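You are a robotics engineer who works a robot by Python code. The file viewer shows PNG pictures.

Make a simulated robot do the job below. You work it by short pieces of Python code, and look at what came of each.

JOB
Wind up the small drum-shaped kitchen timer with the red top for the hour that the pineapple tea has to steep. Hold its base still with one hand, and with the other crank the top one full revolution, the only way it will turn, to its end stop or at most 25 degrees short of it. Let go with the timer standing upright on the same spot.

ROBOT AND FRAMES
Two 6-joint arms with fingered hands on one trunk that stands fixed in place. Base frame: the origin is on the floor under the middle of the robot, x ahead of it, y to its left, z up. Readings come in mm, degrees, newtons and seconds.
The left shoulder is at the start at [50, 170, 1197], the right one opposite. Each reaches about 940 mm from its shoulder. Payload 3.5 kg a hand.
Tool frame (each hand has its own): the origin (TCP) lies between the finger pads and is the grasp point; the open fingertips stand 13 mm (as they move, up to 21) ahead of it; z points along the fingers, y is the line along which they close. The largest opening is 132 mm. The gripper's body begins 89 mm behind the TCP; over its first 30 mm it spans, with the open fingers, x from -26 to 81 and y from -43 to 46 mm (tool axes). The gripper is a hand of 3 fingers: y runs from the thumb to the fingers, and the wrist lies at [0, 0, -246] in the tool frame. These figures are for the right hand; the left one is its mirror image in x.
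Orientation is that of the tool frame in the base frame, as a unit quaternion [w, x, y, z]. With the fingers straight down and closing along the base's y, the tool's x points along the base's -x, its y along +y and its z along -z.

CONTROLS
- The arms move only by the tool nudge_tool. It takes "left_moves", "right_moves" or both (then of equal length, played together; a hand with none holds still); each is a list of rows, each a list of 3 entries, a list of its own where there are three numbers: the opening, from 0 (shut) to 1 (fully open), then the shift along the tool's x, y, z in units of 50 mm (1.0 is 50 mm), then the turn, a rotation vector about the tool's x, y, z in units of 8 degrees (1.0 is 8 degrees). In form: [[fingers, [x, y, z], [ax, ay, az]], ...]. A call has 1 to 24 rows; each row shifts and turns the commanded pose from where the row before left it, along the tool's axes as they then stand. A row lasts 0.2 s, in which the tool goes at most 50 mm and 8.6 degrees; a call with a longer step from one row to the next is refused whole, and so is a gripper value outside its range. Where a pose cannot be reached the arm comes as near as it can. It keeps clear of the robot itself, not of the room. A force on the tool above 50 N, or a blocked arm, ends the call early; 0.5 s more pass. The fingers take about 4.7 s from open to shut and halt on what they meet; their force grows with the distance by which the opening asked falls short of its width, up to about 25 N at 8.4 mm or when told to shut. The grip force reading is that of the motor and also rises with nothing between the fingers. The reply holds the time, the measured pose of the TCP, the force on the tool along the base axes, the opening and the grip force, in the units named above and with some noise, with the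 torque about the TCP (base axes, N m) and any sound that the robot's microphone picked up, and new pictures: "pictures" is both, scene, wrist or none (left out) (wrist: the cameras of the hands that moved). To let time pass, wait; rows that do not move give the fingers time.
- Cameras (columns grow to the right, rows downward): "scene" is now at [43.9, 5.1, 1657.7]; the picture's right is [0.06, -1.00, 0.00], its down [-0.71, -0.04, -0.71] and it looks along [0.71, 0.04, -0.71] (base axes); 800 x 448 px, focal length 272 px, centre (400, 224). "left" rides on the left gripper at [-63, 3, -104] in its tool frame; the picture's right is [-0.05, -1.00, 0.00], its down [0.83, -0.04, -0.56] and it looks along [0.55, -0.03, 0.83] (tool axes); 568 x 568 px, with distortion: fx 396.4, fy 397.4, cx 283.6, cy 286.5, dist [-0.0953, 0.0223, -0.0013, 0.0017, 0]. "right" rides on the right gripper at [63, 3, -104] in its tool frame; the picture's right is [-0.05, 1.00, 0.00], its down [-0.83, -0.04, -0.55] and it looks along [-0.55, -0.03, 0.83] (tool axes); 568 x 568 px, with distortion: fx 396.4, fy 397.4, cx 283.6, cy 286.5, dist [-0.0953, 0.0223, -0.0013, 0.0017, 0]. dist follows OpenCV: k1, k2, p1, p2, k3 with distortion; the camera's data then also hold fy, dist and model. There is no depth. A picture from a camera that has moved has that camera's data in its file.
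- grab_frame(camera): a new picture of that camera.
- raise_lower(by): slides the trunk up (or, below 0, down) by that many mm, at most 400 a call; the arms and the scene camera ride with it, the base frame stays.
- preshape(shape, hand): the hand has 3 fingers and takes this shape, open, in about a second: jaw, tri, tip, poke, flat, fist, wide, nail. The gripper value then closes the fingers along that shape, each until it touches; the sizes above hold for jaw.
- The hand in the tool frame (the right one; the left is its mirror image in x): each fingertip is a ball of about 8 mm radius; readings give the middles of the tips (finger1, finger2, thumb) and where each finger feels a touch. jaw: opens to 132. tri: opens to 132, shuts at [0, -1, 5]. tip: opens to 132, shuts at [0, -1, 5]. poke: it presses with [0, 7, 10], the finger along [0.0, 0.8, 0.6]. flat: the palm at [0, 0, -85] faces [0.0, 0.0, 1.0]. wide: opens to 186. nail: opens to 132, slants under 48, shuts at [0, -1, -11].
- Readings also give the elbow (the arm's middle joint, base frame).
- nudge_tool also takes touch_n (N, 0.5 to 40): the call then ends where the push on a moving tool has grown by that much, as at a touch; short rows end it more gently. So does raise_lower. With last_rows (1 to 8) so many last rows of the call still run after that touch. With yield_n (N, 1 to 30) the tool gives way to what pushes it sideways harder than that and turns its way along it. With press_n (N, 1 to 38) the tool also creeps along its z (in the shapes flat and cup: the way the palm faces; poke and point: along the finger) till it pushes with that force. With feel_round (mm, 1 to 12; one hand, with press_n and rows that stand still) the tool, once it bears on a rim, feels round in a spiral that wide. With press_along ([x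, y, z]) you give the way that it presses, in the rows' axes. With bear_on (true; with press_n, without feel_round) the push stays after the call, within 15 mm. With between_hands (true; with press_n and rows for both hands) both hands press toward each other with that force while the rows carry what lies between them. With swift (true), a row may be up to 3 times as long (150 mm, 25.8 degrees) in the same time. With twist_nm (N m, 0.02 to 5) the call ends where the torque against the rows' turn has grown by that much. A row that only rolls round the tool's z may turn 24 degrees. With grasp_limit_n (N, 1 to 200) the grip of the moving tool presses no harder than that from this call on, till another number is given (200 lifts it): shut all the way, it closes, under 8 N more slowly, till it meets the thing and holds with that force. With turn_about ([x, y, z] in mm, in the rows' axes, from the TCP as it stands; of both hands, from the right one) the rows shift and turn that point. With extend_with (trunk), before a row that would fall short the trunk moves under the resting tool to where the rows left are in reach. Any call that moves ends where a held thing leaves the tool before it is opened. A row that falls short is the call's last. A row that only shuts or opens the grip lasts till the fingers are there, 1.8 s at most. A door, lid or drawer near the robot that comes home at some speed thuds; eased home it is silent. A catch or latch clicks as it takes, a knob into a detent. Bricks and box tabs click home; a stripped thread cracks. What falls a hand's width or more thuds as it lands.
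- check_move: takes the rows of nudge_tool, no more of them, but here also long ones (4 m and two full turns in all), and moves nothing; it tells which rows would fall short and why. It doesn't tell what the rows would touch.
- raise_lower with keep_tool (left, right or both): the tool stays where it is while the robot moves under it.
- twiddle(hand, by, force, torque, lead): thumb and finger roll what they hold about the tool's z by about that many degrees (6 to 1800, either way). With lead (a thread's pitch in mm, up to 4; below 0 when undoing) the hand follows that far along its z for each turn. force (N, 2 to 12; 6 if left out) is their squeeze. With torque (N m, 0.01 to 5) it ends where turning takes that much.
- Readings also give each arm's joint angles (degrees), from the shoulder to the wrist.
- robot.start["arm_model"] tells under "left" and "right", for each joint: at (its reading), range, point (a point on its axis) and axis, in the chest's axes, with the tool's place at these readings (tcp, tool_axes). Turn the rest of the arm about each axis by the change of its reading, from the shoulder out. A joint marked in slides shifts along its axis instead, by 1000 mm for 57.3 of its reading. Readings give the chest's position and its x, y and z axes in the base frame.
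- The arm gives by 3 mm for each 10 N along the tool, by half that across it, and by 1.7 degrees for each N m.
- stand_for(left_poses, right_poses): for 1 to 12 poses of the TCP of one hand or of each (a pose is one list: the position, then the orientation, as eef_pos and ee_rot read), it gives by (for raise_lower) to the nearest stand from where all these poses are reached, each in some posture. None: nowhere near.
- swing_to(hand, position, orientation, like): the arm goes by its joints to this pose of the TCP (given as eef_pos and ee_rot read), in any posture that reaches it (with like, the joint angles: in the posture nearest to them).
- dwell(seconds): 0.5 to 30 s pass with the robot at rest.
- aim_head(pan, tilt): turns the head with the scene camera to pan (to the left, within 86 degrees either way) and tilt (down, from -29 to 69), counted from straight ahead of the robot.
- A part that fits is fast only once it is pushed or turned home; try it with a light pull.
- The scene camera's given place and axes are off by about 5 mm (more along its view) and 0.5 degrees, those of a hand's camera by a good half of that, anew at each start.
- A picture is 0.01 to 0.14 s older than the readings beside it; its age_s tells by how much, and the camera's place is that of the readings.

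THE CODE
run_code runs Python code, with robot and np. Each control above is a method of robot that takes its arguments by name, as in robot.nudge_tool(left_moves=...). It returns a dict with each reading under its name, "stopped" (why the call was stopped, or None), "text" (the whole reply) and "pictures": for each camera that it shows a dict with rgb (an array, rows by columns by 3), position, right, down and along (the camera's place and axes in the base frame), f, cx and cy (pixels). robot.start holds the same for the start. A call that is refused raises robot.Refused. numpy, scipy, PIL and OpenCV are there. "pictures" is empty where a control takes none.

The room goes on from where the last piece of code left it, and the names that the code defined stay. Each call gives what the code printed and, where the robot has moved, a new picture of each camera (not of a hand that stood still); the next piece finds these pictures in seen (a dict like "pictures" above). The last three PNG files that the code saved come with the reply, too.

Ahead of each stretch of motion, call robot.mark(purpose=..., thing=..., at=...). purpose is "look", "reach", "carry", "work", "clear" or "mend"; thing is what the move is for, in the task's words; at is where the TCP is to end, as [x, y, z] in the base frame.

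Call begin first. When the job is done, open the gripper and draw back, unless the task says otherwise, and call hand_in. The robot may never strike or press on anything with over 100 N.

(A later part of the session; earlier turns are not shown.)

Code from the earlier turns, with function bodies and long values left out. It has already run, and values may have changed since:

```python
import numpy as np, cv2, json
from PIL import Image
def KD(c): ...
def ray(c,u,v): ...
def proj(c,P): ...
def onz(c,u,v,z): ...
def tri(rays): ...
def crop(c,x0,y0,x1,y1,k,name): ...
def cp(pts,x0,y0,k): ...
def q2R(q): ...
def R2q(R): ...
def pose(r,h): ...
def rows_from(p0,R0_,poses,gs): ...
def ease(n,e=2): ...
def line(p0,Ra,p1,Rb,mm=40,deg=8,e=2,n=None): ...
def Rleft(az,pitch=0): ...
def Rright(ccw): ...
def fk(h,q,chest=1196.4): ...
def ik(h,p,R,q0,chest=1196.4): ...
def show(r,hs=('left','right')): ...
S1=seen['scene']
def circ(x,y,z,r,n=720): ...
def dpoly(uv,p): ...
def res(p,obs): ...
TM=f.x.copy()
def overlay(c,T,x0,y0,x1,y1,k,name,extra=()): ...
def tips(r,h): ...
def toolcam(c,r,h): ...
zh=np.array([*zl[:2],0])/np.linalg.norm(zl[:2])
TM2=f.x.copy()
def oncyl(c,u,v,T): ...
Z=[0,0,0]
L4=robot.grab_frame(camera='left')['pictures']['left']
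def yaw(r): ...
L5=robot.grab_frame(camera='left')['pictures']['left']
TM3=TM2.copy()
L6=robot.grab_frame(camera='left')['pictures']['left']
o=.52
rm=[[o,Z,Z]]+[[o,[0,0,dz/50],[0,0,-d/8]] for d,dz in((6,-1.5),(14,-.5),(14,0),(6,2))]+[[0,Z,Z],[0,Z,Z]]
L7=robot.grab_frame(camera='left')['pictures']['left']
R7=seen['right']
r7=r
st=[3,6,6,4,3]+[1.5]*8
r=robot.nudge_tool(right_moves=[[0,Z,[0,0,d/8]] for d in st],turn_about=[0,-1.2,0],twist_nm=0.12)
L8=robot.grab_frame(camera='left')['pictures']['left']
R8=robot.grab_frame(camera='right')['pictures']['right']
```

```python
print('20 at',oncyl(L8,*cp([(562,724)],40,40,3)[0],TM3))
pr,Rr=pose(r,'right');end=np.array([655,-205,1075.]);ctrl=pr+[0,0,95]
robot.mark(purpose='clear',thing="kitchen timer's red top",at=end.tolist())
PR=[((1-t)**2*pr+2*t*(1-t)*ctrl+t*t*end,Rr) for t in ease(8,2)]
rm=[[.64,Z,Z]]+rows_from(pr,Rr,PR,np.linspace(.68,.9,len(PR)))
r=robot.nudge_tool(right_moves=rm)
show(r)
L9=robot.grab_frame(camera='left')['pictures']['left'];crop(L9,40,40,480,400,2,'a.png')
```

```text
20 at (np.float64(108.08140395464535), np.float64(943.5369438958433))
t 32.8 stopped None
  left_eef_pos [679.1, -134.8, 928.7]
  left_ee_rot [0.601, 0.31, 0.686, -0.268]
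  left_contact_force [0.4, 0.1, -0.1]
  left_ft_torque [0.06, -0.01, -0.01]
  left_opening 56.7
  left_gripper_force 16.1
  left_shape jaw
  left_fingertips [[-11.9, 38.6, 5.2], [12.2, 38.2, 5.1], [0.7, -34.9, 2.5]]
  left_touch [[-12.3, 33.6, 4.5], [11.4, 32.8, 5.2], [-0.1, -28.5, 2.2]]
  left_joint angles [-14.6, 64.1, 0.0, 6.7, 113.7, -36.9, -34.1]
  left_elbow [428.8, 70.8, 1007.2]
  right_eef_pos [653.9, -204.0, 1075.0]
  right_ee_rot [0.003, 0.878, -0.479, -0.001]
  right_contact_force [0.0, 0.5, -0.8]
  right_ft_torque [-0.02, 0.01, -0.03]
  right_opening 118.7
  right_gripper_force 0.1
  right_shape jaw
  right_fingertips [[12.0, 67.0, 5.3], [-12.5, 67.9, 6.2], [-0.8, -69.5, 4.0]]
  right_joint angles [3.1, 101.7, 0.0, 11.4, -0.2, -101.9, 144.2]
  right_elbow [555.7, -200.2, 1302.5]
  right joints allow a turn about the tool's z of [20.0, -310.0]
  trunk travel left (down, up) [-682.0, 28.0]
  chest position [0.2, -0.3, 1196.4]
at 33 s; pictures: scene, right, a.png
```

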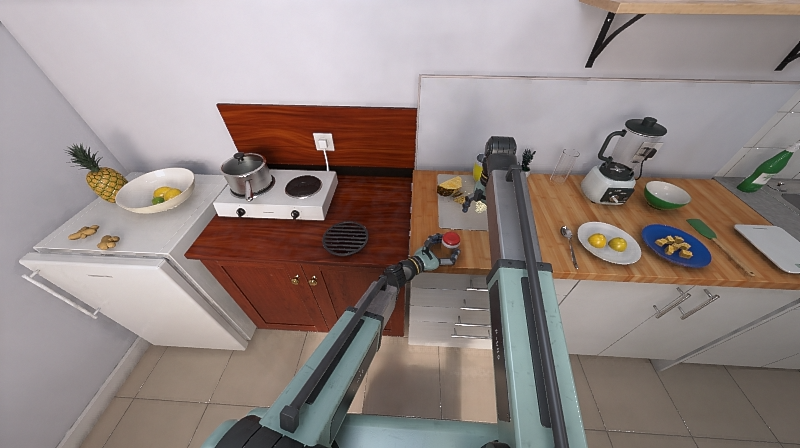

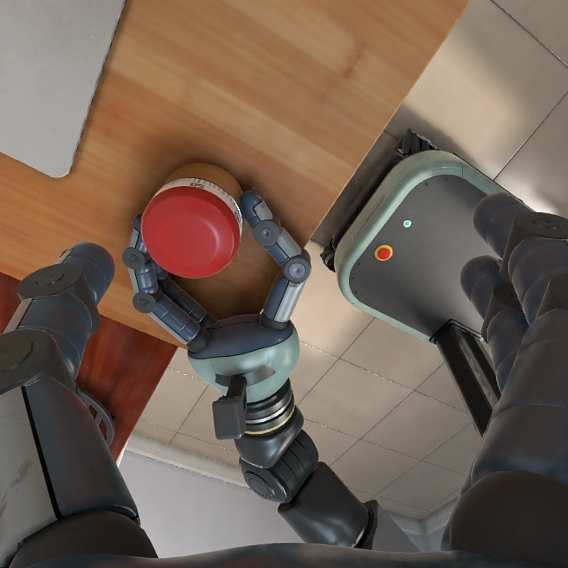

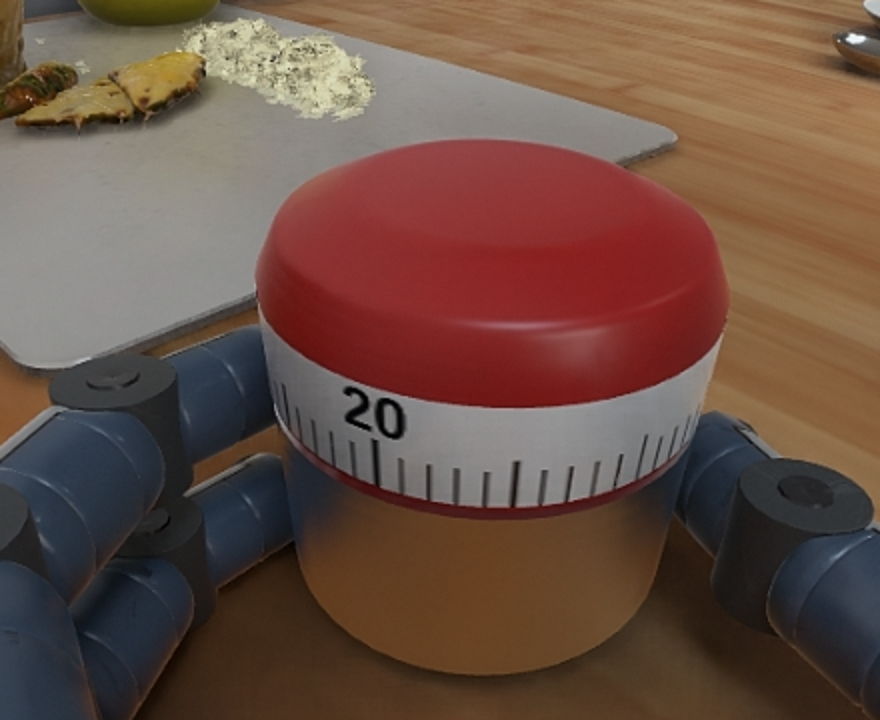

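```python
pl,Rl=pose(r,'left');end=np.array([620,-20,975.]);ctrl=pl-zh*65+[0,0,18]
PL=[((1-t)**2*pl+2*t*(1-t)*ctrl+t*t*end,Rl) for t in ease(8,2)]
lm=[[.66,Z,Z]]+rows_from(pl,Rl,PL,np.linspace(.69,.9,len(PL)))
ck=robot.check_move(left_moves=lm)['text'];print(ck)
if ck.startswith('every'):
    robot.mark(purpose='clear',thing="kitchen timer's base",at=end.tolist())
    r=robot.nudge_tool(left_moves=lm);show(r)
    LA=robot.grab_frame(camera='left')['pictures']['left'];RA=robot.grab_frame(camera='right')['pictures']['right'];SA=robot.grab_frame(camera='scene')['pictures']['scene']
    u,v=proj(LA,[*TM[:2],940])[0].astype(int);overlay(LA,TM,u-80,v-80,u+80,v+80,6,'a.png')
    Image.fromarray(RA['rgb'][150:290,125:265][::-1,::-1]).resize((980,980),Image.BICUBIC).save('b.png')
    Image.fromarray(np.hstack([c['rgb'][215:265,427:477] for c in (S1,SA)])).resize((1200,600),Image.BICUBIC).save('c.png')
```

```text
every row is in reach
left fingertips at the last pose, as now bent (base frame): [[653.0, 1.0, 986.0], [651.0, 4.0, 962.0], [596.0, -45.0, 974.0]]
t 35.9 stopped None
  left_eef_pos [620.2, -19.8, 974.2]
  left_ee_rot [0.602, 0.308, 0.686, -0.268]
  left_contact_force [0.7, 0.6, 0.5]
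  left_ft_torque [0.02, 0.01, 0.01]
  left_opening 119.6
  left_gripper_force 0.1
  left_shape jaw
  left_fingertips [[-11.5, 67.7, 6.6], [12.1, 68.0, 5.0], [0.0, -69.3, 3.5]]
  left_joint angles [-0.9, 65.2, 0.0, 1.7, 102.5, -48.3, -26.7]
  left_elbow [365.1, 167.3, 1051.2]
  right_eef_pos [653.9, -203.7, 1075.0]
  right_ee_rot [0.003, 0.878, -0.479, -0.002]
  right_contact_force [-0.5, 0.3, -0.8]
  right_ft_torque [-0.05, -0.01, 0.02]
  right_opening 118.7
  right_gripper_force 0.1
  right_shape jaw
  right_fingertips [[12.0, 67.0, 5.3], [-12.5, 67.9, 6.2], [-0.8, -69.5, 4.0]]
  right_joint angles [3.1, 101.7, 0.0, 11.4, -0.3, -102.0, 144.2]
  right_elbow [555.7, -200.2, 1302.5]
  left joints allow a turn about the tool's z of [140.0, -200.0]
  trunk travel left (down, up) [-682.0, 28.0]
  chest position [0.1, -0.1, 1196.4]
at 36 s; pictures: scene, left, a.png, b.png, c.png
```

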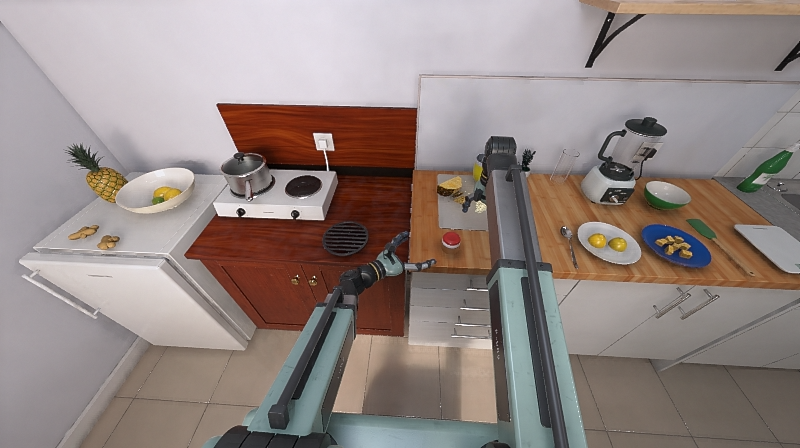

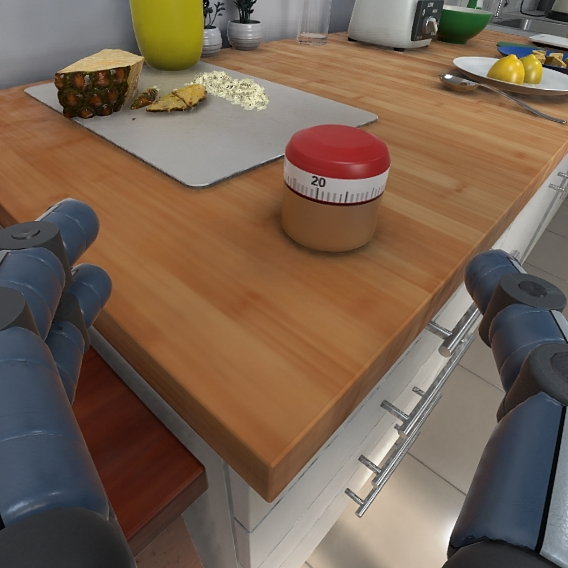

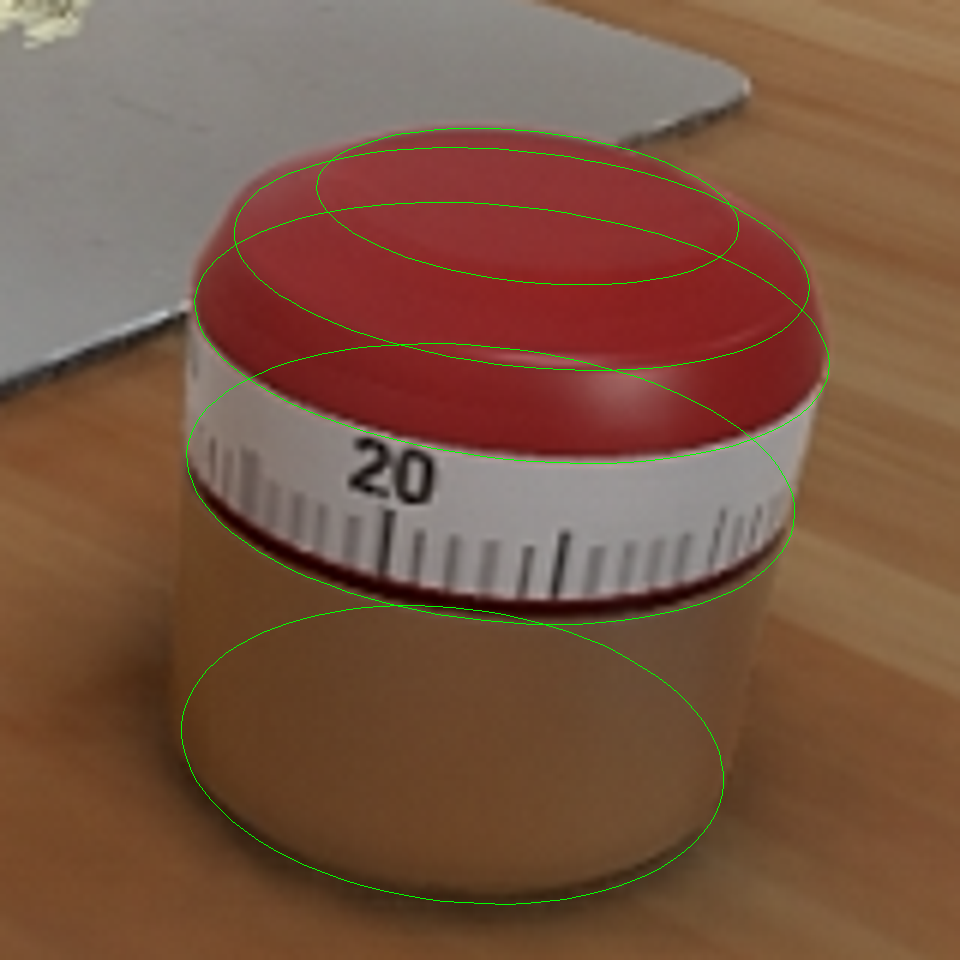

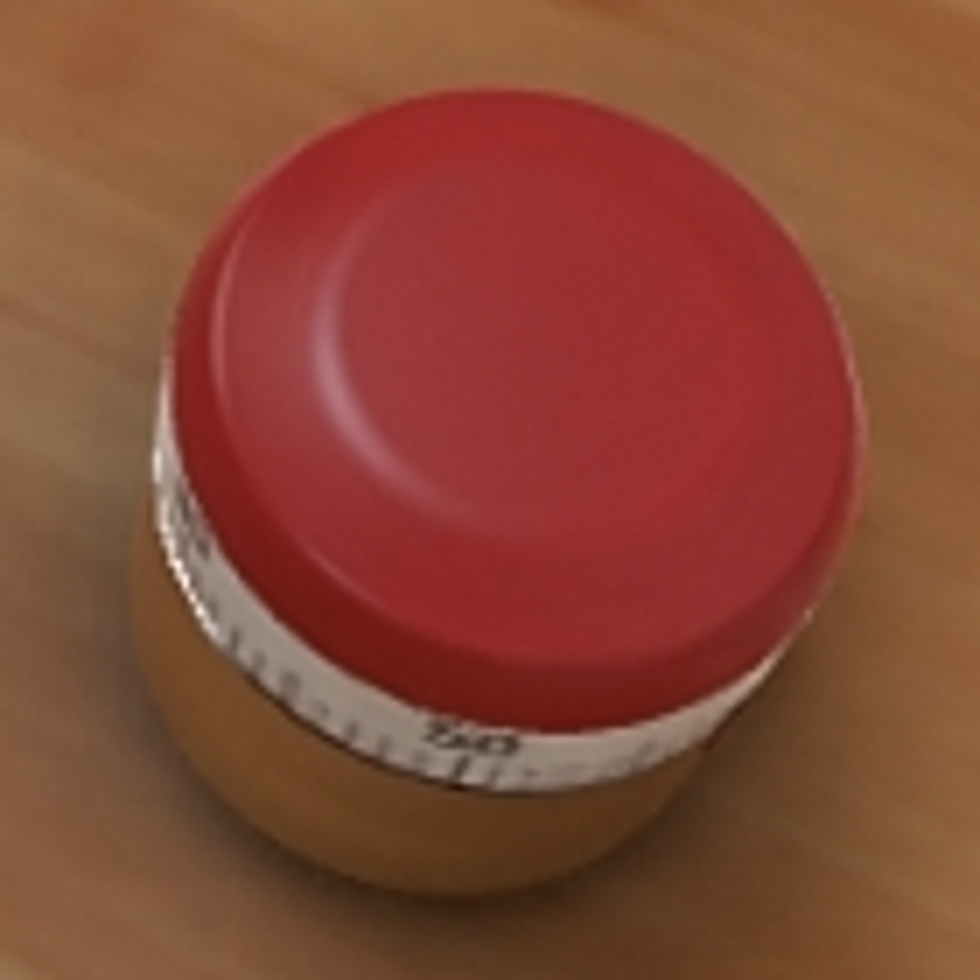

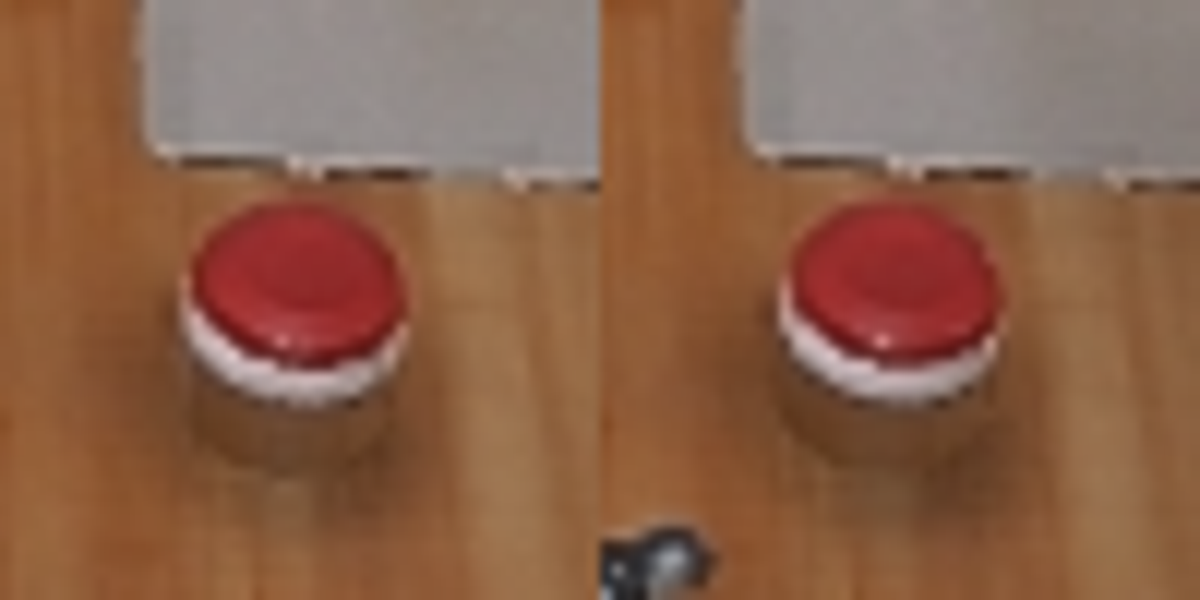

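Request:
hand_in()

```text
Handed in.
```

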